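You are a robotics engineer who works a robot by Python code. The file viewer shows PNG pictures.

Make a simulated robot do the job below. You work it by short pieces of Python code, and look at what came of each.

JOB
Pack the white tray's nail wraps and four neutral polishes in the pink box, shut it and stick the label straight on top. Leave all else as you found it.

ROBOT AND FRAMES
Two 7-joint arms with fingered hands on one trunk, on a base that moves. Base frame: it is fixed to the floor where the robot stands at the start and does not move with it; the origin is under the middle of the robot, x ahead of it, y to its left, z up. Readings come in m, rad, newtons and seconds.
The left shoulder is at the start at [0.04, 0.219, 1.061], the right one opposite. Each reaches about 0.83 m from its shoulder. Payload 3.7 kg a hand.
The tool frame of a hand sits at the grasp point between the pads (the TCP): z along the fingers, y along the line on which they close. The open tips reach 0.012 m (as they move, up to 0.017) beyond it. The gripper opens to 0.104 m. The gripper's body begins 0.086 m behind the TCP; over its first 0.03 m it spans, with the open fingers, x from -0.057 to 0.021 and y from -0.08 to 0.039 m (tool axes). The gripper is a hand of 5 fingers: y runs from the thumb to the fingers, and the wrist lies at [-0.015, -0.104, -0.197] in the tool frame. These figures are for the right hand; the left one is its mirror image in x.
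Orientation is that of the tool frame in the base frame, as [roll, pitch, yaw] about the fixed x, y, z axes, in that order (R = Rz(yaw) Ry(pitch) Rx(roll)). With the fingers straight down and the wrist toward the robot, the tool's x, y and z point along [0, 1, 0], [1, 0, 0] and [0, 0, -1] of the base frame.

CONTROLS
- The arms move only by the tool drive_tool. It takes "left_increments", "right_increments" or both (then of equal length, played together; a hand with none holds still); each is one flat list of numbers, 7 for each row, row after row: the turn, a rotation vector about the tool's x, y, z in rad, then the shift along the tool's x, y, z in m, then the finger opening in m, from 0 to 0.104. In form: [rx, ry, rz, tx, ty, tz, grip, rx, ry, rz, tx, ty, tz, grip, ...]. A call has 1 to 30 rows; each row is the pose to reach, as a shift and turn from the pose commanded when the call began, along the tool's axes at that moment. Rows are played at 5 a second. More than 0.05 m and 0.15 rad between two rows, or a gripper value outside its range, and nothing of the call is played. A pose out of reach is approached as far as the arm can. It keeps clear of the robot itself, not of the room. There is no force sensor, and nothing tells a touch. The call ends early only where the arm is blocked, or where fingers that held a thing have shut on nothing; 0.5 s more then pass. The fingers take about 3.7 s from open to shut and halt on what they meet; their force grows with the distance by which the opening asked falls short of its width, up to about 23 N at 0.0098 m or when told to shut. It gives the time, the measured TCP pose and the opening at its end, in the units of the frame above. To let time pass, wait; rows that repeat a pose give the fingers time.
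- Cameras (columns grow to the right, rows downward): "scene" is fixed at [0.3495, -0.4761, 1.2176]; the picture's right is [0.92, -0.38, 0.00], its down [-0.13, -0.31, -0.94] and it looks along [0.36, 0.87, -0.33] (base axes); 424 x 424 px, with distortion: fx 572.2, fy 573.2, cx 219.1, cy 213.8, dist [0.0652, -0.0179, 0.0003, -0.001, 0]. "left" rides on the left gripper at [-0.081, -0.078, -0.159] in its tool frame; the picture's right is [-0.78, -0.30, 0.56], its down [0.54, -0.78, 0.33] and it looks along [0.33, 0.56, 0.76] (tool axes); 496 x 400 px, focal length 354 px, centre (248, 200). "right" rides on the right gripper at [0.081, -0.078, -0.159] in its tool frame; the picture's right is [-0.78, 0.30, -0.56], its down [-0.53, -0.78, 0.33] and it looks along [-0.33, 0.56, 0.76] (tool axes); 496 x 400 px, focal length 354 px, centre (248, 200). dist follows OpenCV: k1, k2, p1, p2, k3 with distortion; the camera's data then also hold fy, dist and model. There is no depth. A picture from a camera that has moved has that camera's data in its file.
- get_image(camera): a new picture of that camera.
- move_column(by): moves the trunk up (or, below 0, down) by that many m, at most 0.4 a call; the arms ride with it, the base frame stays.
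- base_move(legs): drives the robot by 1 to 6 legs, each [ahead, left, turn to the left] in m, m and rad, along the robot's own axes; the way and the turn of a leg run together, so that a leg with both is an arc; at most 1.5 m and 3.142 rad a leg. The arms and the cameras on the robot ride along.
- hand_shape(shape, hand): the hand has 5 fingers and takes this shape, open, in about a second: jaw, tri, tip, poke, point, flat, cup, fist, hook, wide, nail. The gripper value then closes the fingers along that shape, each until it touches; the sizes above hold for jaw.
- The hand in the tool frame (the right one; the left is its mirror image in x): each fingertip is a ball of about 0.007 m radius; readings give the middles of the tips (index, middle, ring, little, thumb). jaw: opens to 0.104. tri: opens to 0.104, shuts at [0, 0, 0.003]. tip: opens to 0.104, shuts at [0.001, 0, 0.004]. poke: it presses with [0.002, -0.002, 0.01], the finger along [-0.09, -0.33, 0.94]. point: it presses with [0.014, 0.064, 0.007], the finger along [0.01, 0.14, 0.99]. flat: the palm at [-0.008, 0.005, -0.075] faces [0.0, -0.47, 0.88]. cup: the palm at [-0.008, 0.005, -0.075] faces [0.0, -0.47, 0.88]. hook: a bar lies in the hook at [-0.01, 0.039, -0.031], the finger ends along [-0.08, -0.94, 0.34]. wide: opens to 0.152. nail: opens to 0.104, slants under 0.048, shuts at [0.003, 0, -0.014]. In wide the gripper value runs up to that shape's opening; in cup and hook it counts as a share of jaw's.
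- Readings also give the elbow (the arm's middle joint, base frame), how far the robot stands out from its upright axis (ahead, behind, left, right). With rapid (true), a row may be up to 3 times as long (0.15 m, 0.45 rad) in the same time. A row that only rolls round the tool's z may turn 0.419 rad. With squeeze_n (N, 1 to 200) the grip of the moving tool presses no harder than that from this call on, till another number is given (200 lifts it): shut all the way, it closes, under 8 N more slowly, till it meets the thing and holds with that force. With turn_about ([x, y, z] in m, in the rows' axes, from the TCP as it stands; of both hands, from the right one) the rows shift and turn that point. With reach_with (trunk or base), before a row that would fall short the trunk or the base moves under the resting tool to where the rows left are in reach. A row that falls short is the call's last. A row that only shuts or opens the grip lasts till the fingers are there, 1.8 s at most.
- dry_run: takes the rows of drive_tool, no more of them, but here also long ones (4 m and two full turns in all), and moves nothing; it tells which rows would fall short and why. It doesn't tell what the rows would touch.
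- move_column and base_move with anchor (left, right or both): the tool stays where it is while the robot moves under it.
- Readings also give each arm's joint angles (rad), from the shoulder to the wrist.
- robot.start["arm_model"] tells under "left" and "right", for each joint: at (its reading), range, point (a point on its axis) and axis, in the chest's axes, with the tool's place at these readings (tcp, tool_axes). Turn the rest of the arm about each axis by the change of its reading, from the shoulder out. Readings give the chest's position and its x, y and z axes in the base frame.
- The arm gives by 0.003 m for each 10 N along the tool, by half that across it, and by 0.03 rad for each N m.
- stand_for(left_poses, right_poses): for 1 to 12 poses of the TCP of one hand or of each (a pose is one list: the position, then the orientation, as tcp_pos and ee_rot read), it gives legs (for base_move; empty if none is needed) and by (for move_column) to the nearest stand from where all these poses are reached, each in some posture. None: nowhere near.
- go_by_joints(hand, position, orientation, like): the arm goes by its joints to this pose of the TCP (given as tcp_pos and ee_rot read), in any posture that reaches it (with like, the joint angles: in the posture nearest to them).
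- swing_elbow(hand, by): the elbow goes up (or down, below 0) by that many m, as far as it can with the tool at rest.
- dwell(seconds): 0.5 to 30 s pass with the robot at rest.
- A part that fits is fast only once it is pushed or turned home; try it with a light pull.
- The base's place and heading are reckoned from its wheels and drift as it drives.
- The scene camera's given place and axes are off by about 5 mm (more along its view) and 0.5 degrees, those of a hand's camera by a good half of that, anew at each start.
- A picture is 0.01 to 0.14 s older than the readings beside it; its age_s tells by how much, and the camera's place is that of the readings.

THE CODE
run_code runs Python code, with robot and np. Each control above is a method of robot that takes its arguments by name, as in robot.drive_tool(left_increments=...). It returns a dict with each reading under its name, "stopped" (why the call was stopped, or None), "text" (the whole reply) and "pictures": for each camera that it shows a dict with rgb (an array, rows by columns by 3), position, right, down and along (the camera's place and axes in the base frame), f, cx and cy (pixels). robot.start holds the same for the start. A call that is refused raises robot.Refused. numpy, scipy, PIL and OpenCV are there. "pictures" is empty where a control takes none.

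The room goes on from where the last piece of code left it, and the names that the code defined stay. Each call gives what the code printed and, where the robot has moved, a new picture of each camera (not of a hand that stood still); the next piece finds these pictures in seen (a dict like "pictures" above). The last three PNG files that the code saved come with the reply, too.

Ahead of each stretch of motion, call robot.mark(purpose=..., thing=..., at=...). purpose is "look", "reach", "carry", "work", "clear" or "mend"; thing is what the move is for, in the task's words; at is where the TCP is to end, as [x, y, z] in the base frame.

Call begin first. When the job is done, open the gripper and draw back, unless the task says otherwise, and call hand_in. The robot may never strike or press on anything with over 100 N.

Request:
begin()

```text
The code runs in /workdir/runs/start0.
clock: 0.0
left_tcp_pos: [0.3952, 0.3189, 0.9518]
left_ee_rot: [-3.14, 0.002, 1.573]
left_finger_gap: 0.1035
left_shape: jaw
left_fingertips: [[-0.0064, 0.0587, 0.0028], [0.0109, 0.0588, 0.0048], [0.0273, 0.0606, 0.0002], [0.0427, 0.0566, -0.0187], [0.0003, -0.0585, 0.002]]
left_joint angles: [-0.115, 1.831, 0.34, 2.292, 1.421, -1.121, 0.897]
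left_elbow: [0.07, 0.5237, 1.1484]
right_tcp_pos: [0.3602, -0.0292, 0.9757]
right_ee_rot: [-3.14, 0.0, 1.57]
right_finger_gap: 0.1039
right_shape: jaw
right_fingertips: [[0.0059, 0.0583, 0.0039], [-0.0104, 0.0586, 0.004], [-0.0275, 0.0585, 0.0], [-0.0431, 0.0572, -0.0191], [0.0005, -0.0592, 0.0017]]
right_joint angles: [1.923, 0.424, -1.445, 2.255, -1.777, 1.74, -1.344]
right_elbow: [0.3193, -0.3313, 1.1647]
trunk travel left (down, up): [-0.298, 0.174]
robot x, y, heading: [0.0018, 0.0011, 0.004]
stands out: [0.472, 0.4, 0.601, 0.392]
chest position: [0.0003, 0.0009, 1.0599]
chest axes: [[1.0, 0.0, -0.0008], [0.0, 1.0, -0.0014], [0.0008, 0.0014, 1.0]]
at 0 s; pictures: scene, right, left
```

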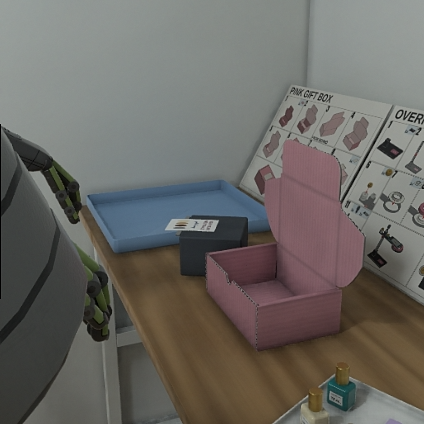

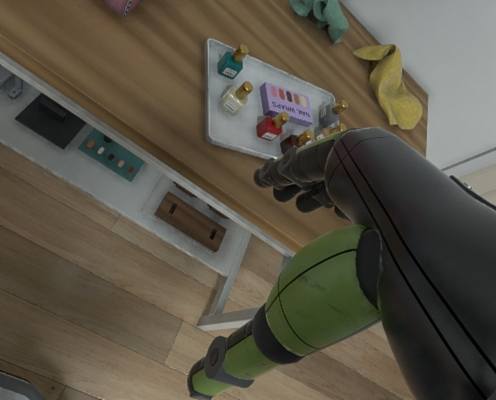

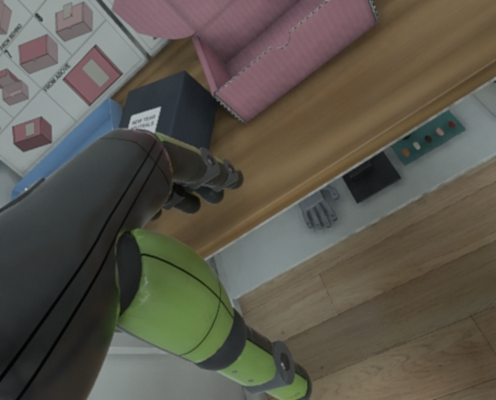

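```python
from PIL import Image
import cv2
print(robot.start.keys())
for k,v in robot.start['pictures'].items():
    print(k,{a:(b if a!='rgb' else b.shape) for a,b in v.items()})
print(robot.start['arm_model'])
def up(p,name,s=3,box=None):
    im=Image.fromarray(p['rgb'] if isinstance(p,dict) else p)
    if box: im=im.crop(box)
    im=im.resize((int(im.width*s),int(im.height*s)),Image.BICUBIC); im.save(name)
P0=robot.start['pictures']
up(P0['scene'],'a.png',3)
up(P0['right'],'b.png',2.5)
up(P0['left'],'c.png',2.5)
print([a for a in dir(robot) if not a.startswith('_')])
```

```text
dict_keys(['stopped', 'text', 'clock', 'left_tcp_pos', 'left_ee_rot', 'left_finger_gap', 'left_shape', 'left_fingertips', 'left_joint angles', 'left_elbow', 'right_tcp_pos', 'right_ee_rot', 'right_finger_gap', 'right_shape', 'right_fingertips', 'right_joint angles', 'right_elbow', 'trunk travel left (down, up)', 'robot x, y, heading', 'stands out', 'chest position', 'chest axes', 'pictures', 'arm_model'])
scene {'position': array([ 0.3495, -0.4761,  1.2176]), 'right': array([ 0.9244, -0.3815,  0.    ]), 'down': array([-0.1265, -0.3064, -0.9435]), 'along': array([ 0.36  ,  0.8721, -0.3315]), 'f': 572.2, 'cx': 219.1, 'cy': 213.8, 'fy': 573.2, 'dist': array([ 0.0652, -0.0179,  0.0003, -0.001 ,  0.    ]), 'model': 'radial', 'age_s': 0.099, 'rgb': (424, 424, 3)}
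right {'position': array([0.2813, 0.0527, 1.1359]), 'right': array([ 0.2971, -0.7755,  0.5571]), 'down': array([-0.7776, -0.5352, -0.3302]), 'along': array([ 0.5542, -0.3351, -0.7619]), 'f': 354.0, 'cx': 248.0, 'cy': 200.0, 'age_s': 0.025, 'rgb': (400, 496, 3)}
left {'position': array([0.3178, 0.2368, 1.1115]), 'right': array([-0.295 , -0.7773, -0.5557]), 'down': array([-0.7773,  0.5334, -0.3335]), 'along': array([ 0.5556,  0.3336, -0.7616]), 'f': 354.0, 'cx': 248.0, 'cy': 200.0, 'age_s': 0.049, 'rgb': (400, 496, 3)}
{'left': {'at': [-0.11484, 1.83172, 0.34016, 2.29197, 1.42, -1.12015, 0.8971], 'range': [[-1.15192, 2.96706], [-0.40143, 2.56563], [-2.56563, 2.56563], [0.03491, 2.51327], [-2.86234, 2.86234], [-2.00713, 2.00713], [-3.00197, 3.00197]], 'point': [[0.0392, 0.1491, 0.0008], [0.0392, 0.2177, 0.0009], [0.042, 0.3096, 0.0254], [0.068, 0.5223, 0.0869], [0.148, 0.4698, 0.0926], [0.2896, 0.33, 0.0906], [0.3228, 0.3301, 0.0467]], 'axis': [[0.0, -1.0, -0.0014], [0.9935, 0.0002, -0.1138], [-0.0293, -0.9658, -0.2576], [0.2279, 0.2445, -0.9425], [-0.7116, 0.7025, 0.0101], [-0.6228, -0.624, -0.4719], [-0.6027, -0.002, 0.798]], 'slides': [False, False, False, False, False, False, False], 'tcp': [0.3943, 0.3154, -0.1065], 'tool_axes': [[-0.0013, 1.0, 0.0015], [1.0, 0.0013, 0.0011], [0.0011, 0.0015, -1.0]]}, 'right': {'at': [1.92335, 0.42377, -1.44461, 2.25566, -1.77744, 1.73974, -1.34408], 'range': [[-1.15192, 2.96706], [-0.40143, 2.56563], [-2.56563, 2.56563], [0.03491, 2.51327], [-2.86234, 2.86234], [-2.00713, 2.00713], [-3.00197, 3.00197]], 'point': [[0.0392, -0.1521, 0.0004], [0.0392, -0.2206, 0.0003], [0.1206, -0.2598, 0.0303], [0.3173, -0.3331, 0.1054], [0.3088, -0.238, 0.1138], [0.2534, -0.0468, 0.1143], [0.2865, -0.0467, 0.0704]], 'axis': [[0.0, -1.0, -0.0014], [0.346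, 0.0013, -0.9382], [0.8553, -0.4116, 0.3148], [-0.3918, -0.116, 0.9127], [-0.2783, 0.9605, 0.0026], [-0.7779, -0.2238, -0.5871], [0.6021, 0.0015, -0.7984]], 'slides': [False, False, False, False, False, False, False], 'tcp': [0.3579, -0.0314, -0.0829], 'tool_axes': [[-0.0001, 1.0, 0.0018], [1.0, 0.0001, 0.0004], [0.0004, 0.0018, -1.0]]}}
['Refused', 'start']
at 0 s; pictures: a.png, b.png, c.png
```

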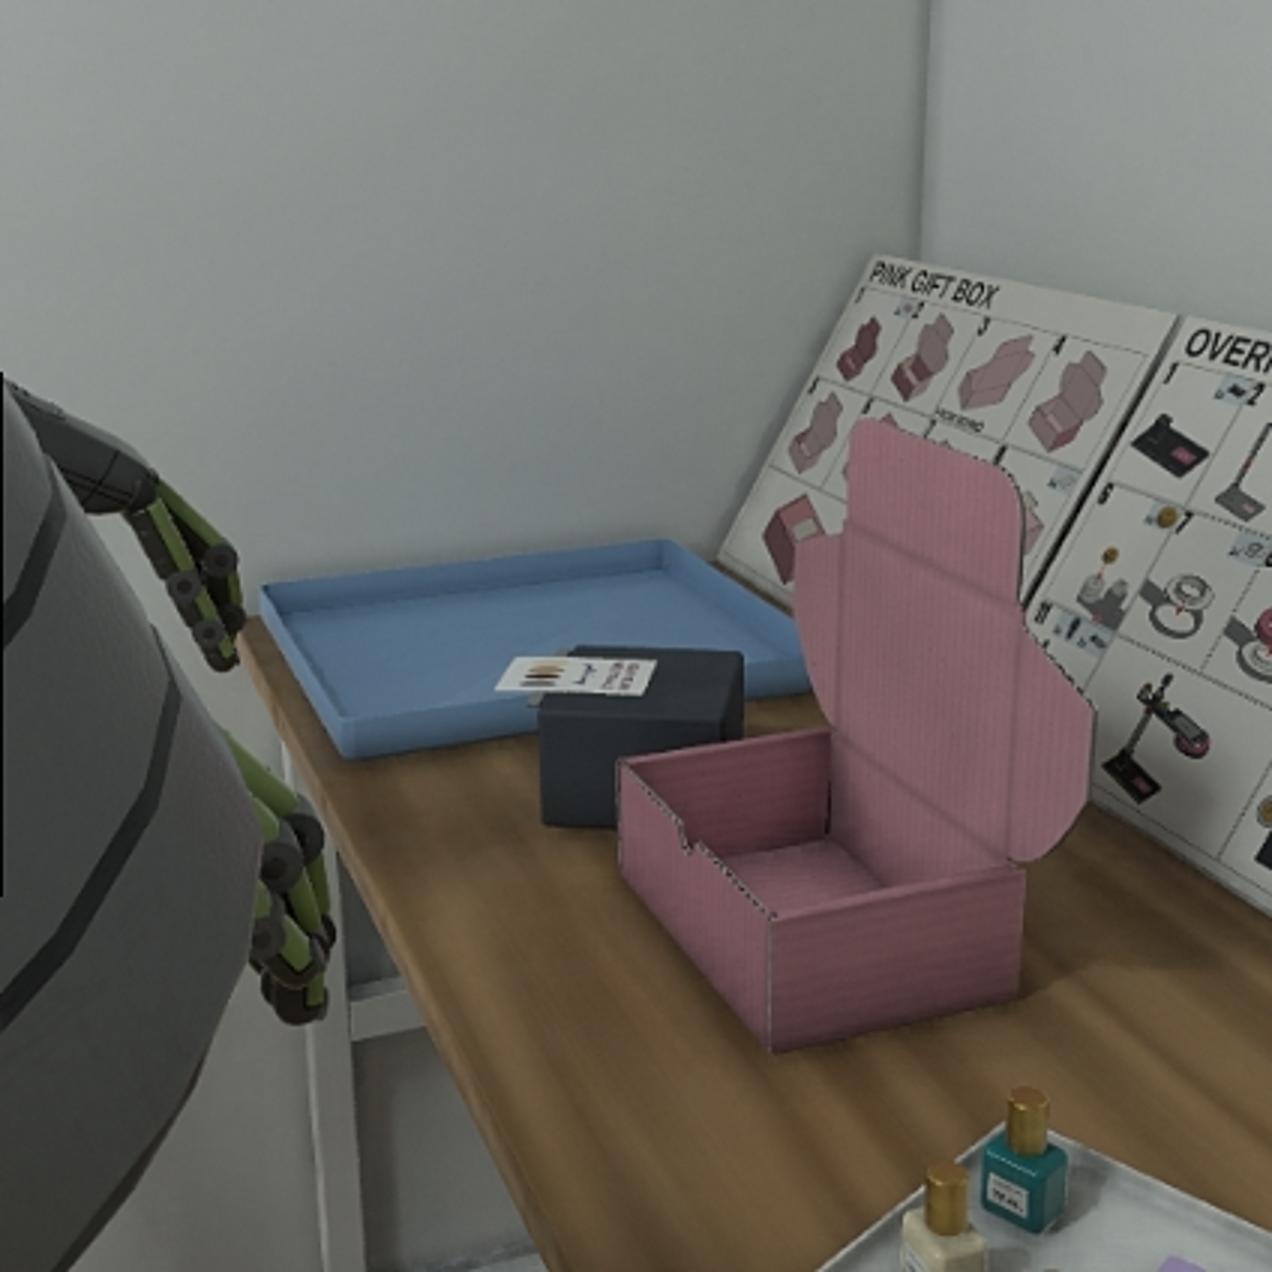

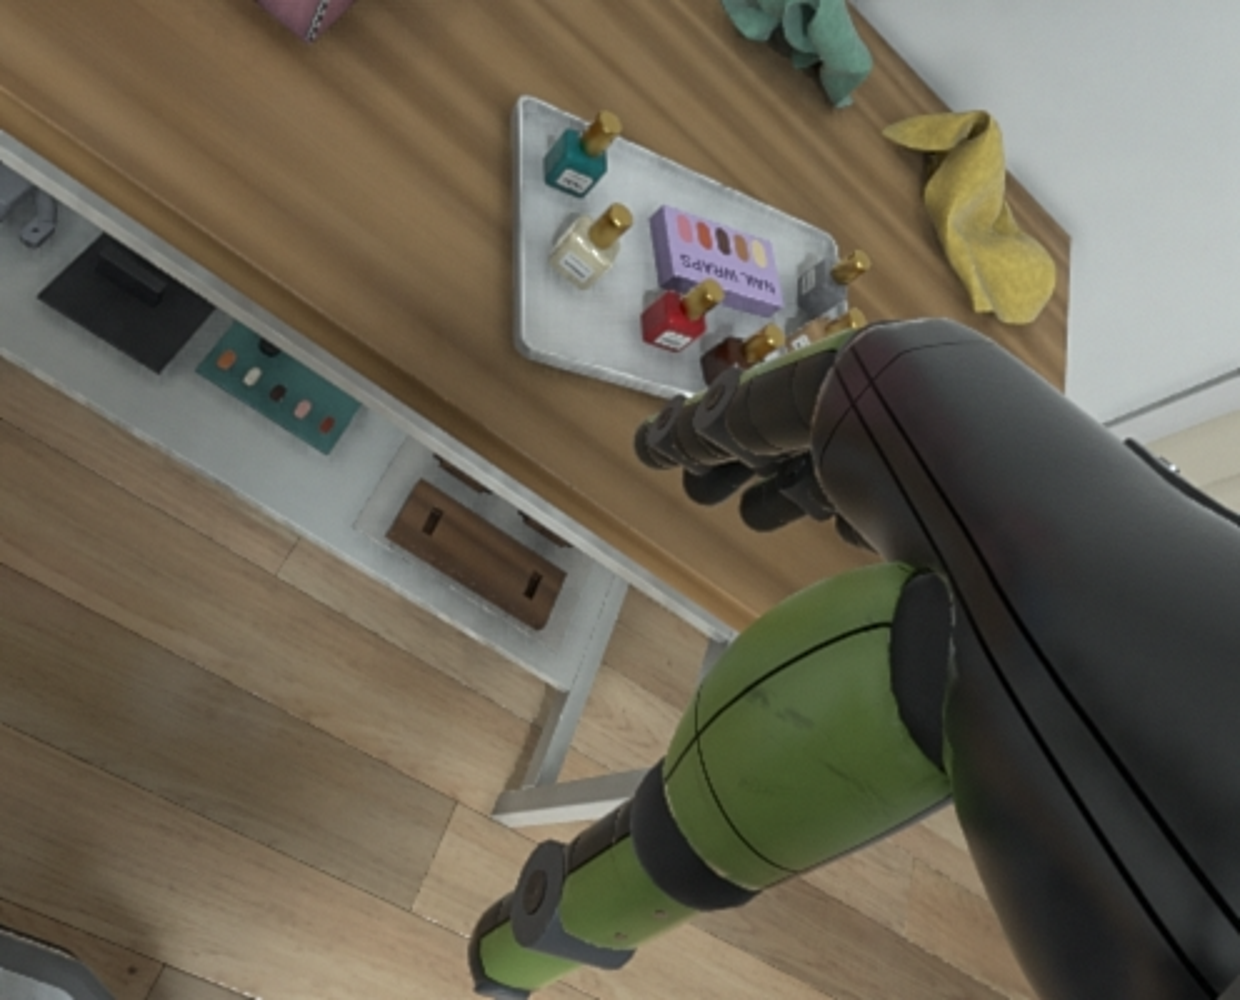

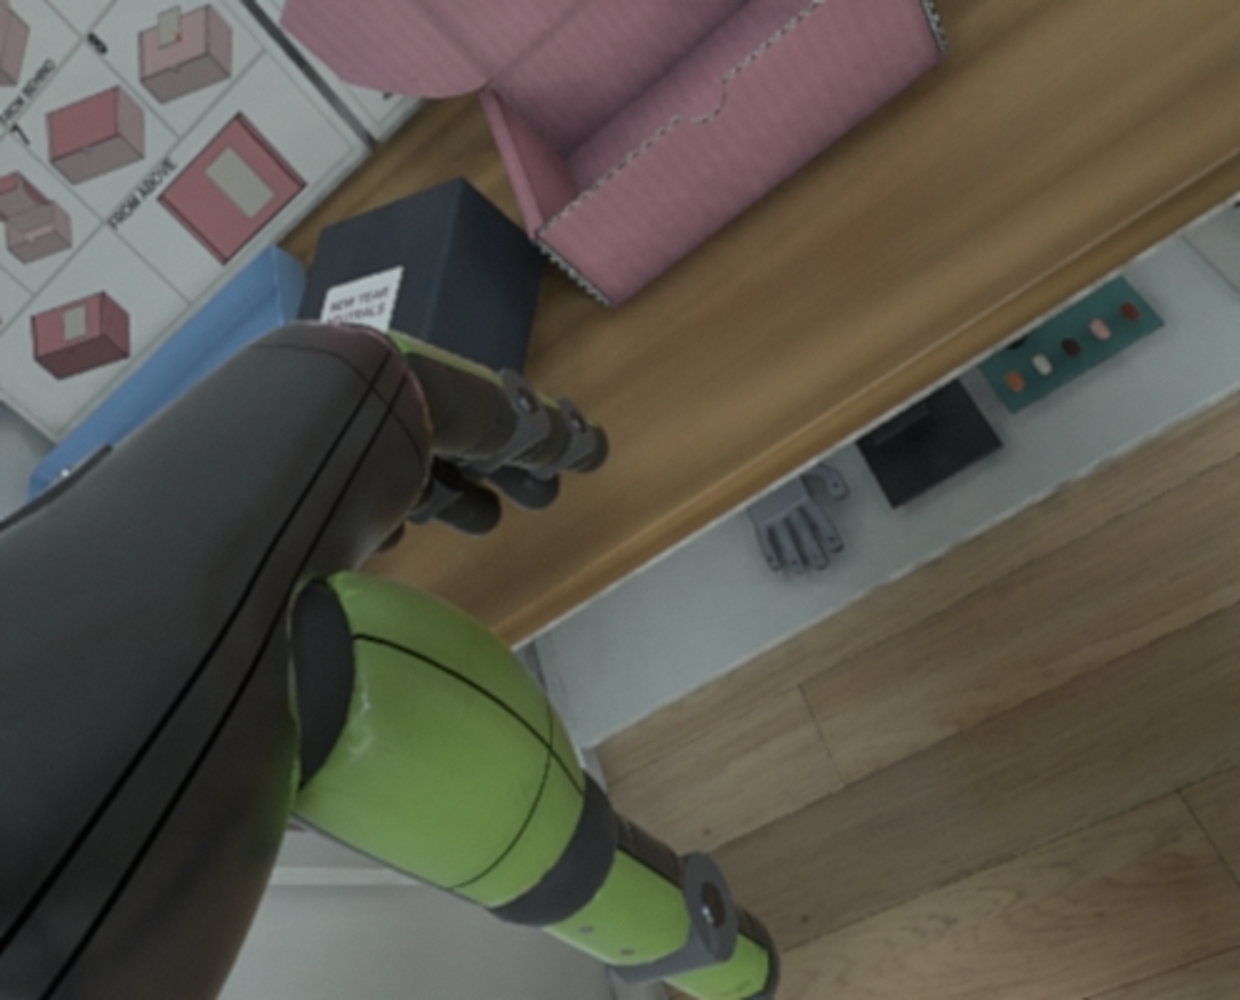

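```python
from scipy.spatial.transform import Rotation as Rot
np.set_printoptions(precision=4,suppress=True,linewidth=150)
def ray(p,u,v):
    f=p['f']; fy=p.get('fy',f)
    if 'dist' in p:
        K=np.array([[f,0,p['cx']],[0,fy,p['cy']],[0,0,1]])
        x,y=cv2.undistortPoints(np.array([[[u,v]]],float),K,np.array(p['dist'],float)).ravel()
    else: x,y=(u-p['cx'])/f,(v-p['cy'])/fy
    d=np.array(p['right'])*x+np.array(p['down'])*y+np.array(p['along'])
    return np.array(p['position'],float),d/np.linalg.norm(d)
def proj(p,X):
    X=np.atleast_2d(X)-p['position']
    c=np.stack([X@p['right'],X@p['down'],X@p['along']],1)
    x,y=c[:,0]/c[:,2],c[:,1]/c[:,2]
    if 'dist' in p:
        k1,k2,p1,p2,k3=p['dist']; r=x*x+y*y; g=1+k1*r+k2*r*r+k3*r**3
        x,y=x*g+2*p1*x*y+p2*(r+2*x*x),y*g+p1*(r+2*y*y)+2*p2*x*y
    return np.stack([p['cx']+p['f']*x,p['cy']+p.get('fy',p['f'])*y],1)
def onz(p,u,v,z):
    o,d=ray(p,u,v); return o+d*(z-o[2])/d[2]
def tri(*obs):
    A=np.zeros((3,3));b=np.zeros(3);rs=[ray(*o) for o in obs]
    for o,d in rs:
        M=np.eye(3)-np.outer(d,d);A+=M;b+=M@o
    X=np.linalg.solve(A,b)
    return X,[round(float(np.linalg.norm(np.cross(X-o,d))),4) for o,d in rs]
from PIL import ImageDraw
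def zoom(p,name,box,s=6,grid=10,pts=None,gain=1.0):
    a=p['rgb'] if isinstance(p,dict) else p
    if gain!=1: a=np.clip(a.astype(float)*gain,0,255).astype(np.uint8)
    im=Image.fromarray(a).crop(box); im=im.resize((int(im.width*s),int(im.height*s)),Image.BICUBIC)
    d=ImageDraw.Draw(im)
    if grid:
        for u in range((box[0]//grid+1)*grid,box[2],grid):
            X=(u-box[0]+.5)*s; d.line([(X,0),(X,8)],fill=(255,255,0)); d.text((X-8,10),str(u),fill=(255,255,0))
            for v in range((box[1]//grid+1)*grid,box[3],grid):
                Y=(v-box[1]+.5)*s; d.point([(X,Y),(X+1,Y),(X,Y+1),(X-1,Y),(X,Y-1)],fill=(0,255,255))
        for v in range((box[1]//grid+1)*grid,box[3],grid):
            Y=(v-box[1]+.5)*s; d.line([(0,Y),(8,Y)],fill=(255,255,0)); d.text((10,Y-5),str(v),fill=(255,255,0))
    if pts is not None:
        for u,v in proj(p,np.array(pts)):
            X=(u-box[0]+.5)*s;Y=(v-box[1]+.5)*s; d.ellipse([X-3,Y-3,X+3,Y+3],outline=(255,0,0))
    im.save(name)
def avg(cam,n=4):
    ps=[robot.get_image(camera=cam)['pictures'][cam] for i in range(n)]
    p=dict(ps[-1]); p['rgb']=np.mean([q['rgb'] for q in ps],0).round().astype(np.uint8); return p
S0=avg('scene');R0=avg('right');L0=avg('left')
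zoom(S0,'a.png',(155,130,375,360),6,gain=1.3)
zoom(S0,'b.png',(235,80,400,205),8,grid=0,gain=1.4)
zoom(R0,'c.png',(195,30,355,170),8)
```

```text
at 0 s; pictures: a.png, b.png, c.png
```

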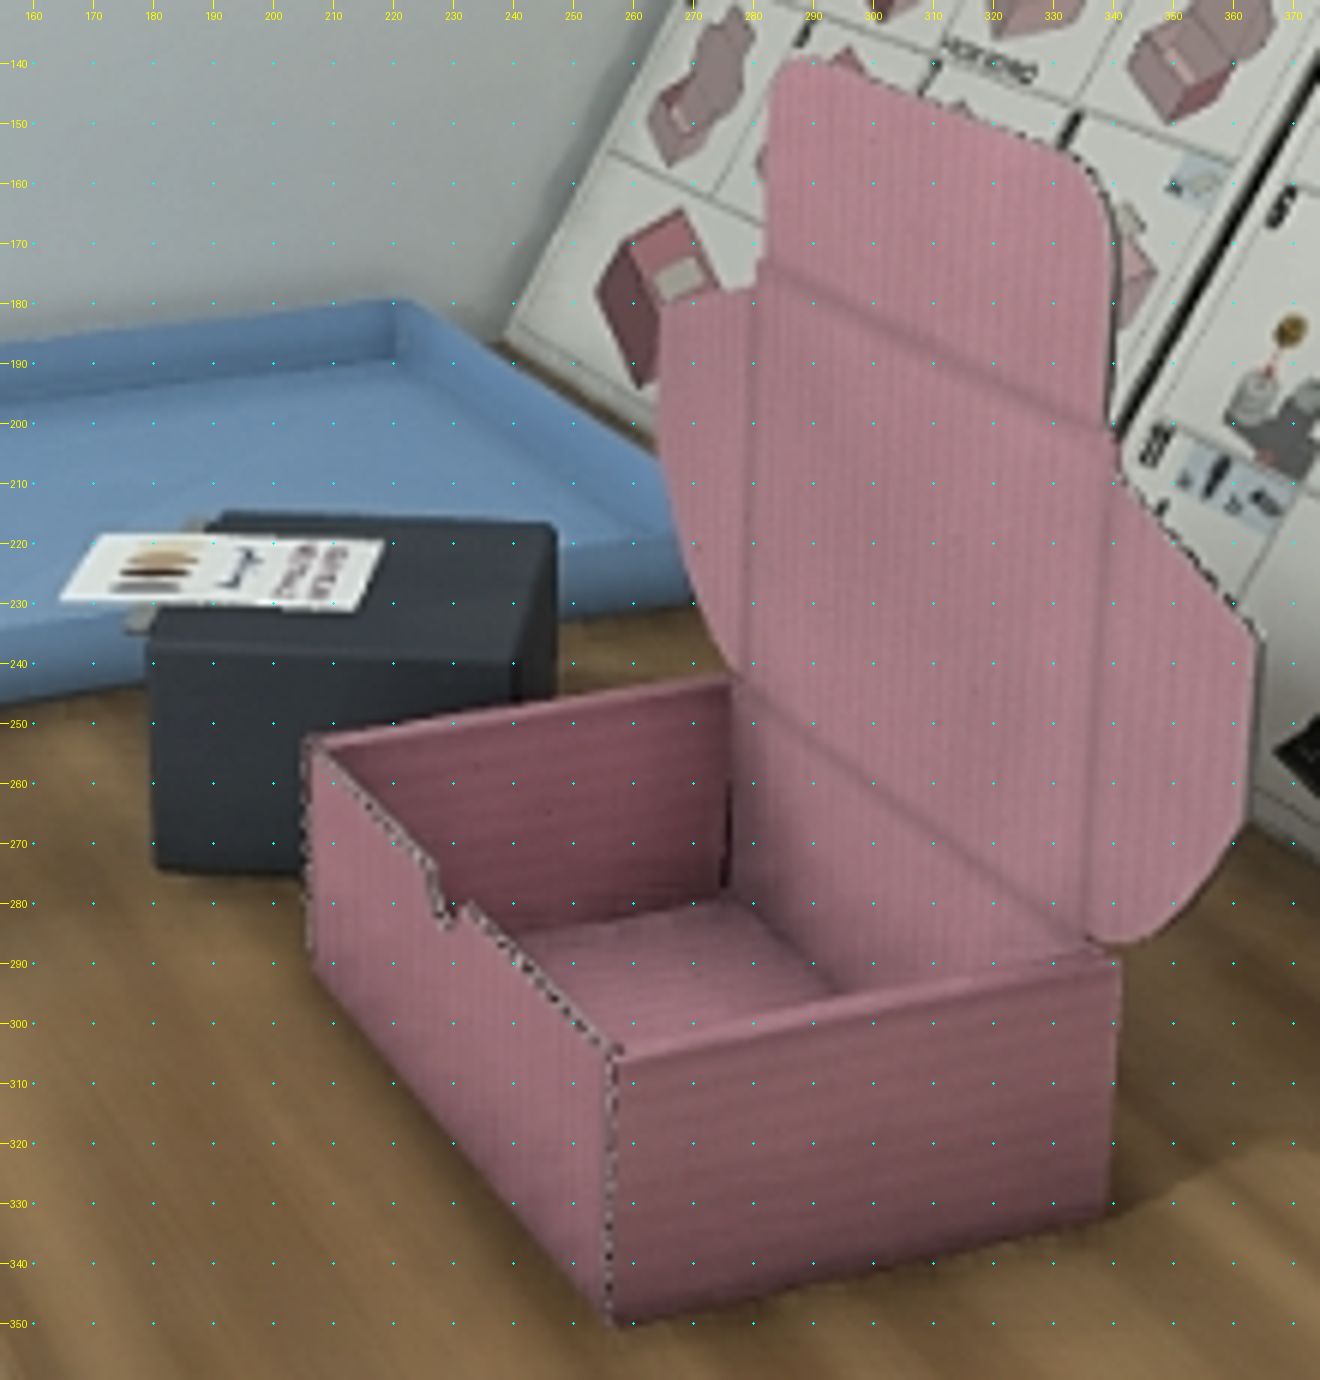

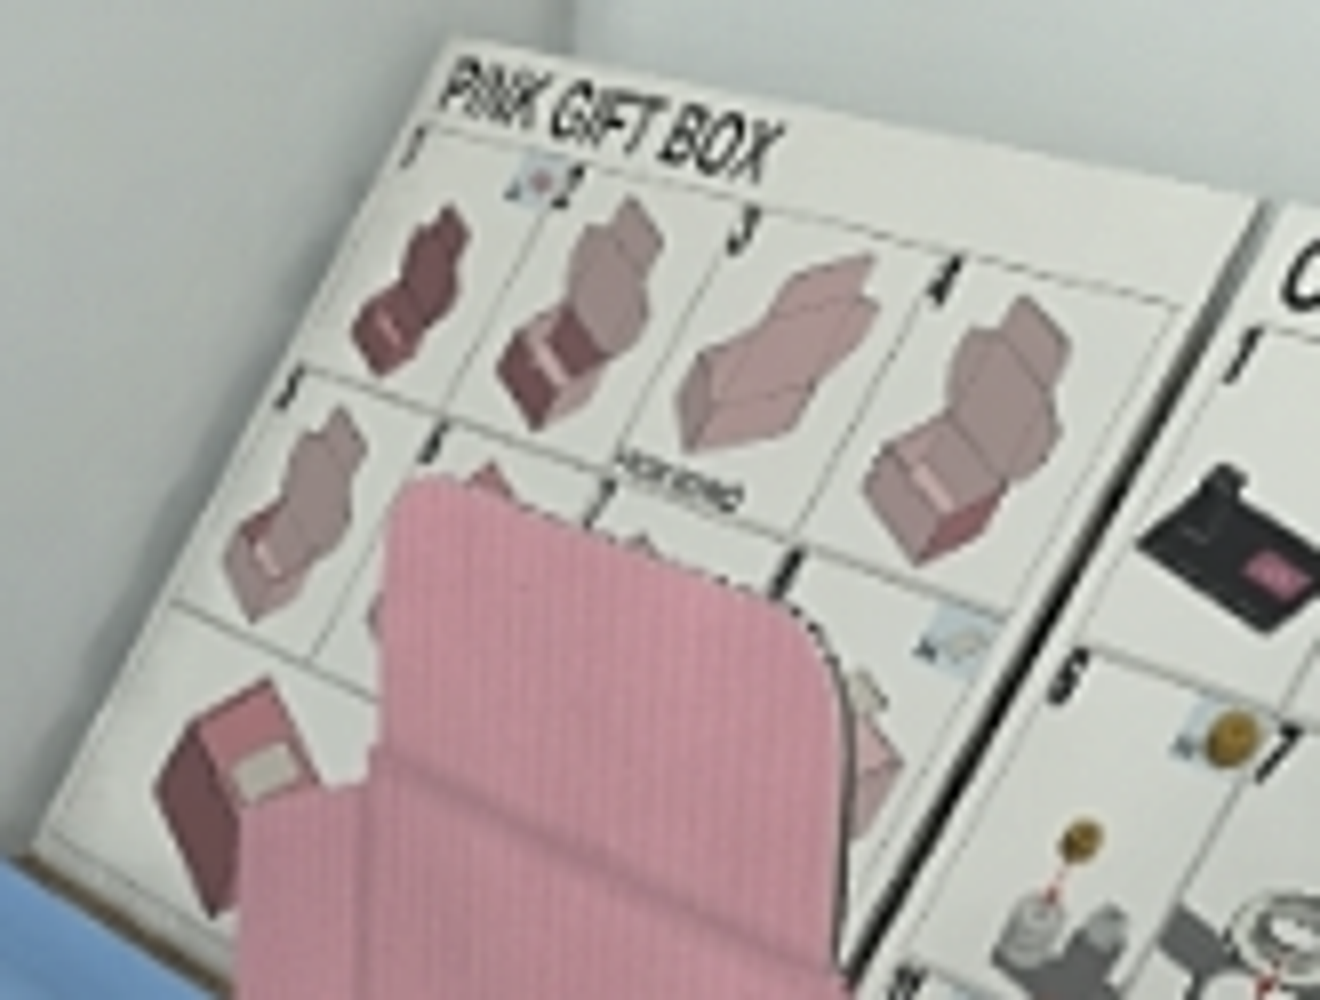

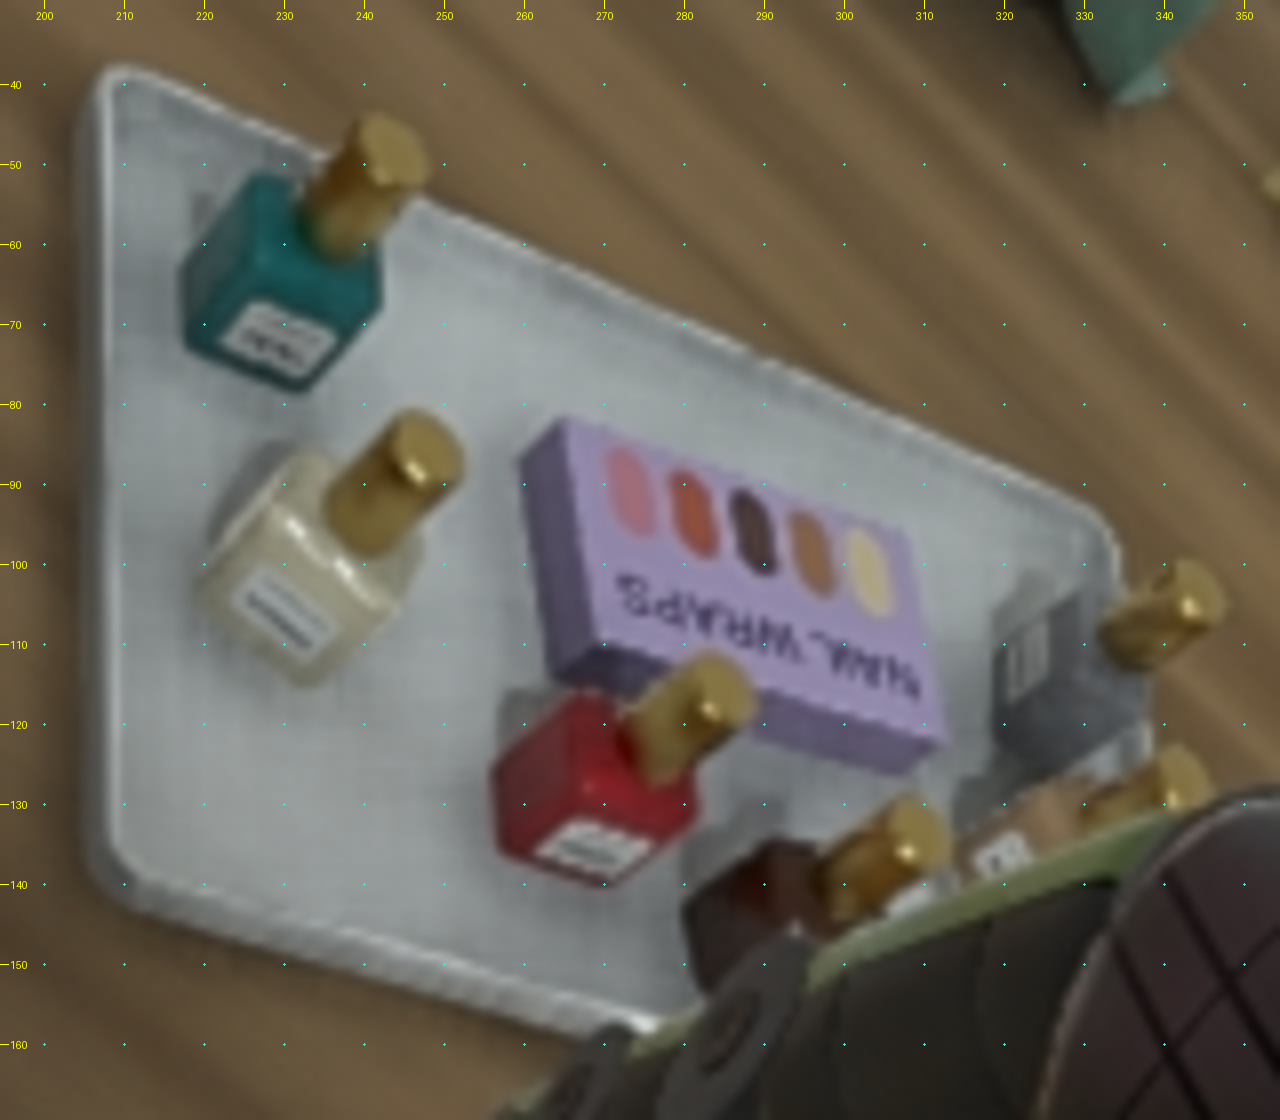

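```python
zoom(L0,'a.png',(100,0,390,150),5,gain=1.3)
zoom(S0,'b.png',(265,345,424,424),8,gain=1.3)
zoom(L0,'c.png',(0,0,160,190),7,gain=1.4,grid=0)
```

```text
at 0 s; pictures: a.png, b.png, c.png
```

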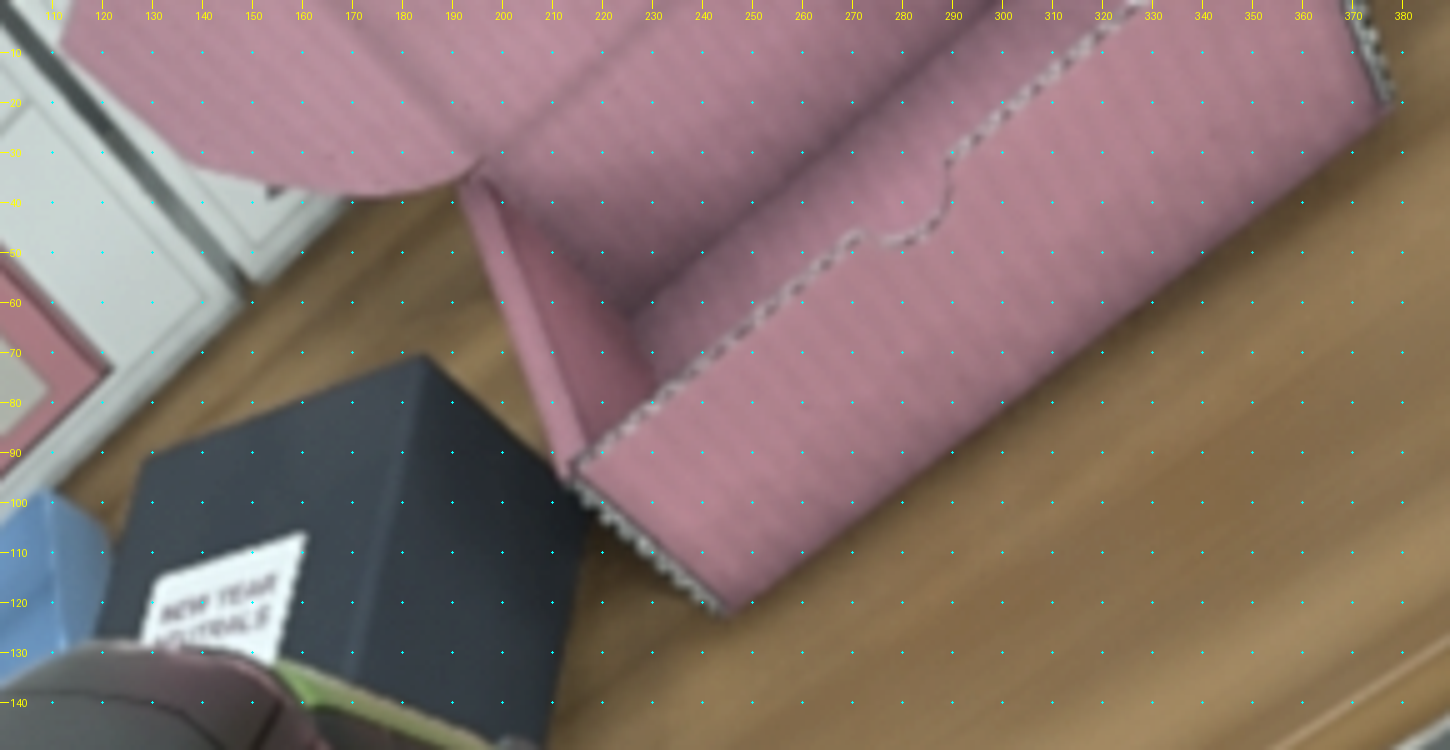

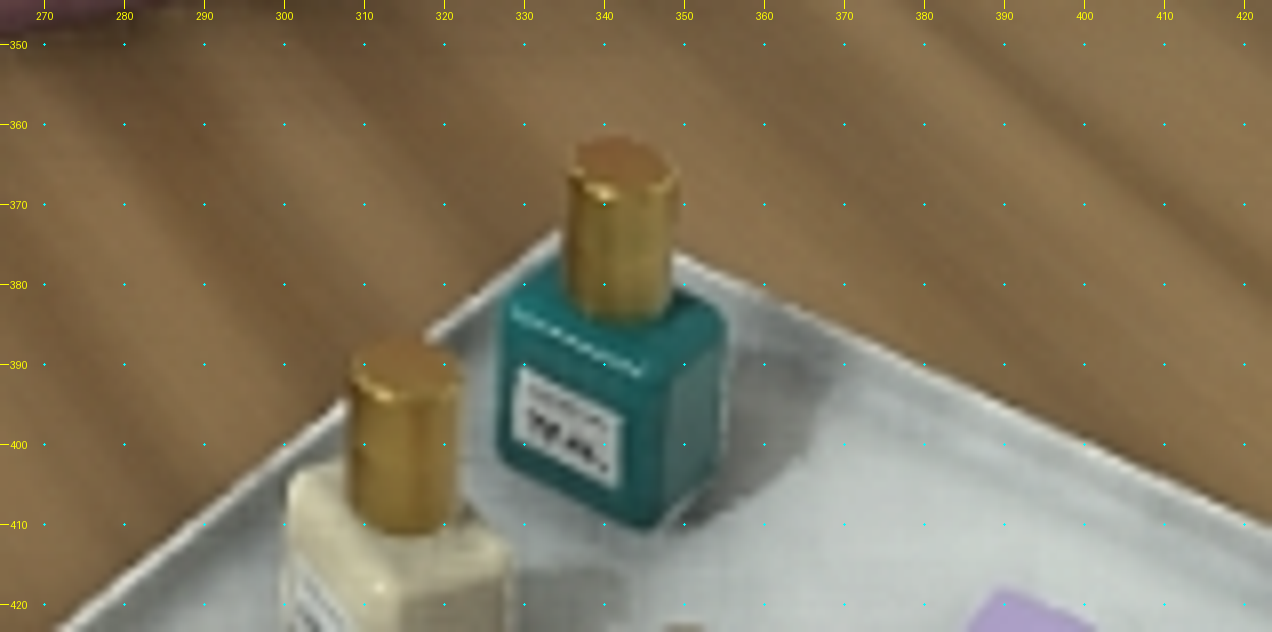

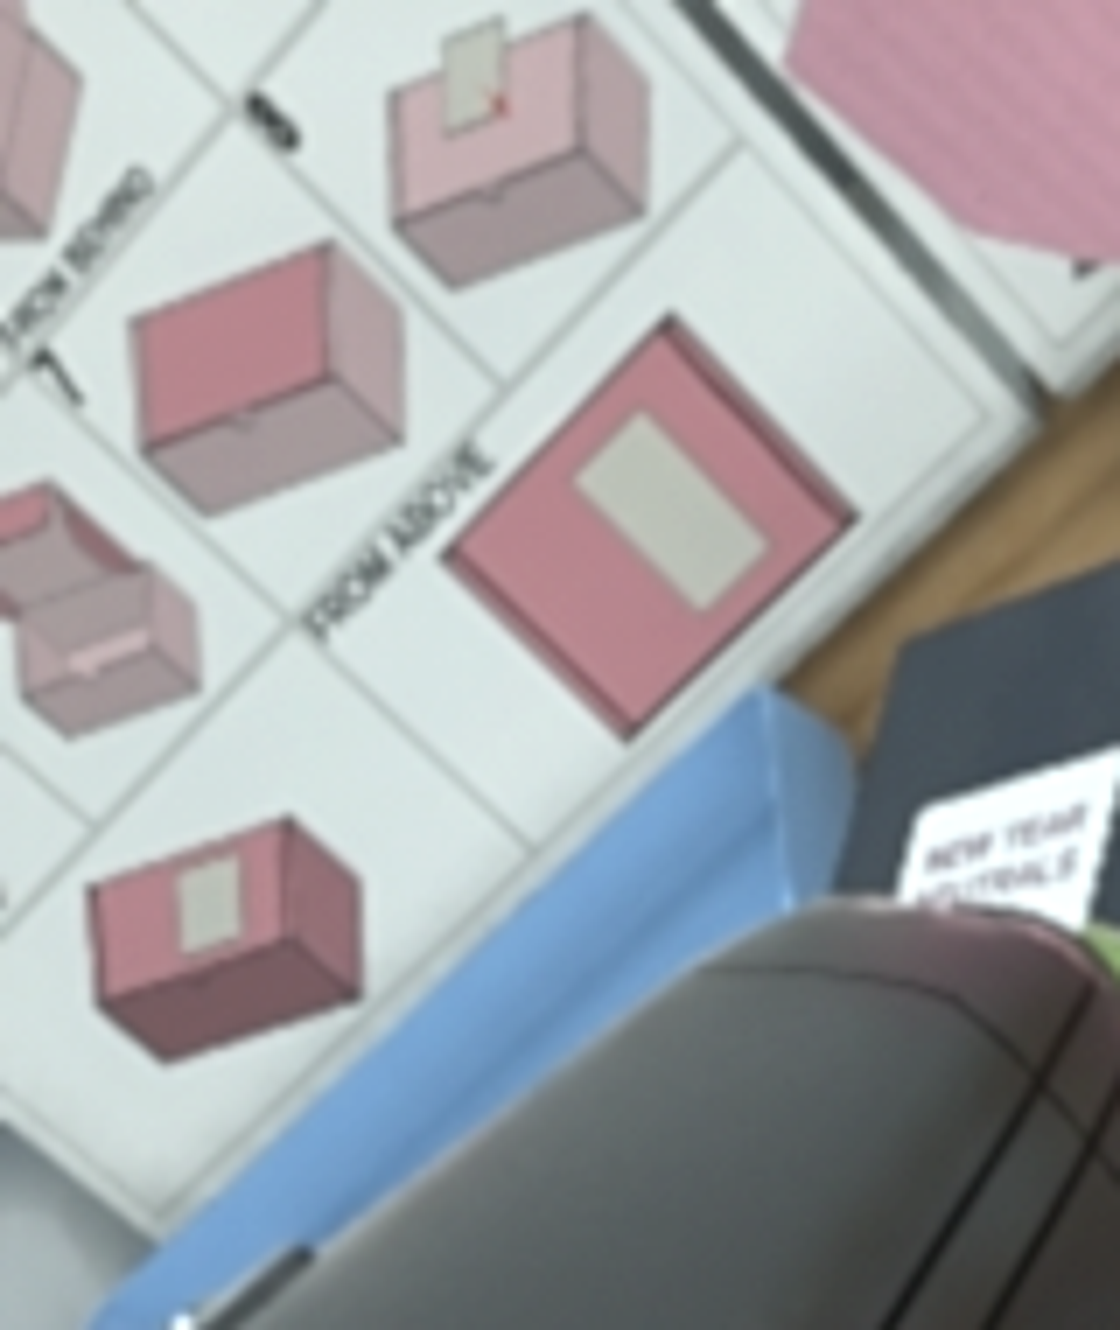

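```python
zoom(R0,'a.png',(90,0,160,30),12,gain=1.3)
print('FL top',tri((S0,206,252.5),(L0,212.5,95)))
print('FL bot',tri((S0,206.3,290),(L0,244,123)))
print('FR bot',tri((S0,256.5,351),(L0,378.5,21),(R0,124,16)))
print('FR bot',tri((S0,256.5,351),(L0,378.5,21)),tri((L0,378.5,21),(R0,124,16)))
print('BL top',tri((S0,276,242.5),(L0,193,34.5)))
print('BL in bot',tri((S0,275.5,278.5),(L0,225,63)))
print('notchL',tri((S0,226,273),(L0,271,46.5)))
print('notchR',tri((S0,232.5,280),(L0,289.5,31)))
print('teal top',tri((S0,342,365),(R0,243.5,48)))
print('cream top',tri((S0,315,390.3),(R0,248,85.5)))
print('label far right',tri((S0,214,231.3),(L0,161,106)))
print('label far left',tri((S0,218.7,219.3),(L0,130.7,115)))
print('wraps corner',tri((S0,389,418),(R0,265,81.5)))
```

```text
FL top (array([0.6676, 0.3455, 0.8448]), [0.0052, 0.0052])
FL bot (array([0.6685, 0.3461, 0.7751]), [0.0055, 0.0055])
FR bot (array([0.6655, 0.1459, 0.7775]), [0.0069, 0.0032, 0.0055])
FR bot (array([0.6645, 0.1434, 0.776 ]), [0.0045, 0.0045]) (array([0.6564, 0.1471, 0.7904]), [0.0004, 0.0004])
BL top (array([0.7945, 0.3376, 0.8476]), [0.0065, 0.0065])
BL in bot (array([0.7939, 0.3331, 0.7802]), [0.0059, 0.0059])
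notchL (array([0.6659, 0.2569, 0.8456]), [0.0046, 0.0046])
notchR (array([0.6656, 0.2313, 0.8454]), [0.0047, 0.0047])
teal top (array([0.7067, 0.0056, 0.8292]), [0.0042, 0.0042])
cream top (array([ 0.6525, -0.0233,  0.8289]), [0.0041, 0.0041])
label far right (array([0.711 , 0.4176, 0.8516]), [0.0061, 0.0061])
label far left (array([0.7421, 0.4711, 0.8528]), [0.0065, 0.0065])
wraps corner (array([ 0.7312, -0.0536,  0.7919]), [0.004, 0.004])
at 0 s; pictures: a.png
```

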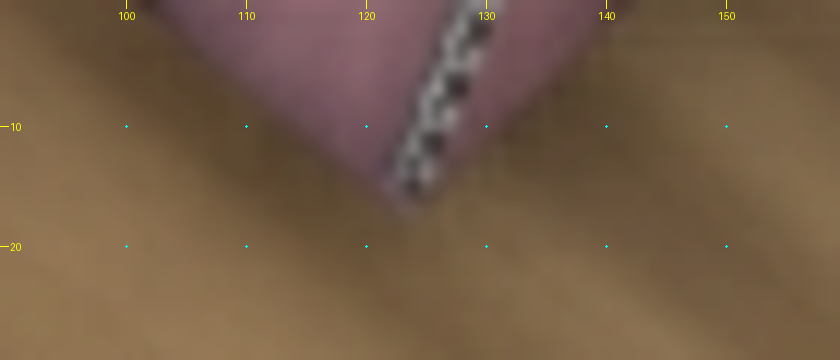

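```python
zt=0.78
for u,v in [(82,207),(130,315),(185,420),(238,187),(365,268),(423,303)]: print('S',onz(S0,u,v,zt))
for u,v in [(0,36),(200,182),(295,245),(428,95)]: print('R',onz(R0,u,v,zt))
for u,v in [(495,60),(200,252)]: print('L',onz(L0,u,v,zt))
for z in (0.1,0.2,0.3): print('base',onz(R0,25,378,z),onz(R0,0,372,z),onz(R0,45,399,z))
print('leg foot',onz(R0,198,326,0))
for n,(u,v) in dict(teal=(243.5,48),cream=(248,85.5),red=(284.5,116),brown=(309,133.5),tan=(342,127),grey=(344,104)).items(): print(n,onz(R0,u,v,0.835))
for u,v in [(265,81.5),(307.5,96),(312.5,122.5),(269,110)]: print('wr',onz(R0,u,v,0.798))
for u,v in [(164.3,229.5),(171,218.5),(218.7,219.3),(214,231.3)]: print('lab',onz(S0,u,v,0.855))
def RM(e): return Rot.from_euler('xyz',e).as_matrix()
def tips(r,h): return np.array(r[h+'_tcp_pos'])+np.array(r[h+'_fingertips'])@RM(r[h+'_ee_rot']).T
st=robot.start
zoom(S0,'a.png',(30,150,130,350),7,gain=1.6,pts=np.vstack([tips(st,'left'),tips(st,'right')]))
zoom(R0,'b.png',(170,140,350,400),5,gain=1.6,pts=tips(st,'right'))
zoom(L0,'c.png',(150,140,330,400),5,gain=1.6,pts=tips(st,'left'))
```

```text
S [0.5421 0.8445 0.78  ]
S [0.5206 0.2958 0.78  ]
S [0.5201 0.0384 0.78  ]
S [0.9532 0.8544 0.78  ]
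S [0.9563 0.301  0.78  ]
S [0.9616 0.1569 0.78  ]
R [0.5329 0.2152 0.78  ]
R [ 0.5213 -0.0352  0.78  ]
R [ 0.5226 -0.1941  0.78  ]
R [ 1.1563 -0.4808  0.78  ]
L [0.5319 0.1001 0.78  ]
L [0.5349 0.4701 0.78  ]
base [ 0.2619 -0.041   0.1   ] [0.2562 0.0118 0.1   ] [ 0.2377 -0.1037  0.1   ]
base [ 0.2638 -0.032   0.2   ] [0.2587 0.0157 0.2   ] [ 0.2419 -0.0886  0.2   ]
base [ 0.2656 -0.0229  0.3   ] [0.2611 0.0197 0.3   ] [ 0.2461 -0.0735  0.3   ]
leg foot [ 0.5605 -0.4406  0.    ]
teal [0.7055 0.0069 0.835 ]
cream [ 0.6514 -0.0217  0.835 ]
red [ 0.651  -0.0857  0.835 ]
brown [ 0.6557 -0.1308  0.835 ]
tan [ 0.7187 -0.1847  0.835 ]
grey [ 0.7694 -0.1783  0.835 ]
wr [ 0.7296 -0.0518  0.798 ]
wr [ 0.7738 -0.1296  0.798 ]
wr [ 0.7286 -0.1537  0.798 ]
wr [ 0.6845 -0.0757  0.798 ]
lab [0.6216 0.4374 0.855 ]
lab [0.6502 0.4877 0.855 ]
lab [0.7308 0.4496 0.855 ]
lab [0.6996 0.3956 0.855 ]
at 0 s; pictures: a.png, b.png, c.png
```

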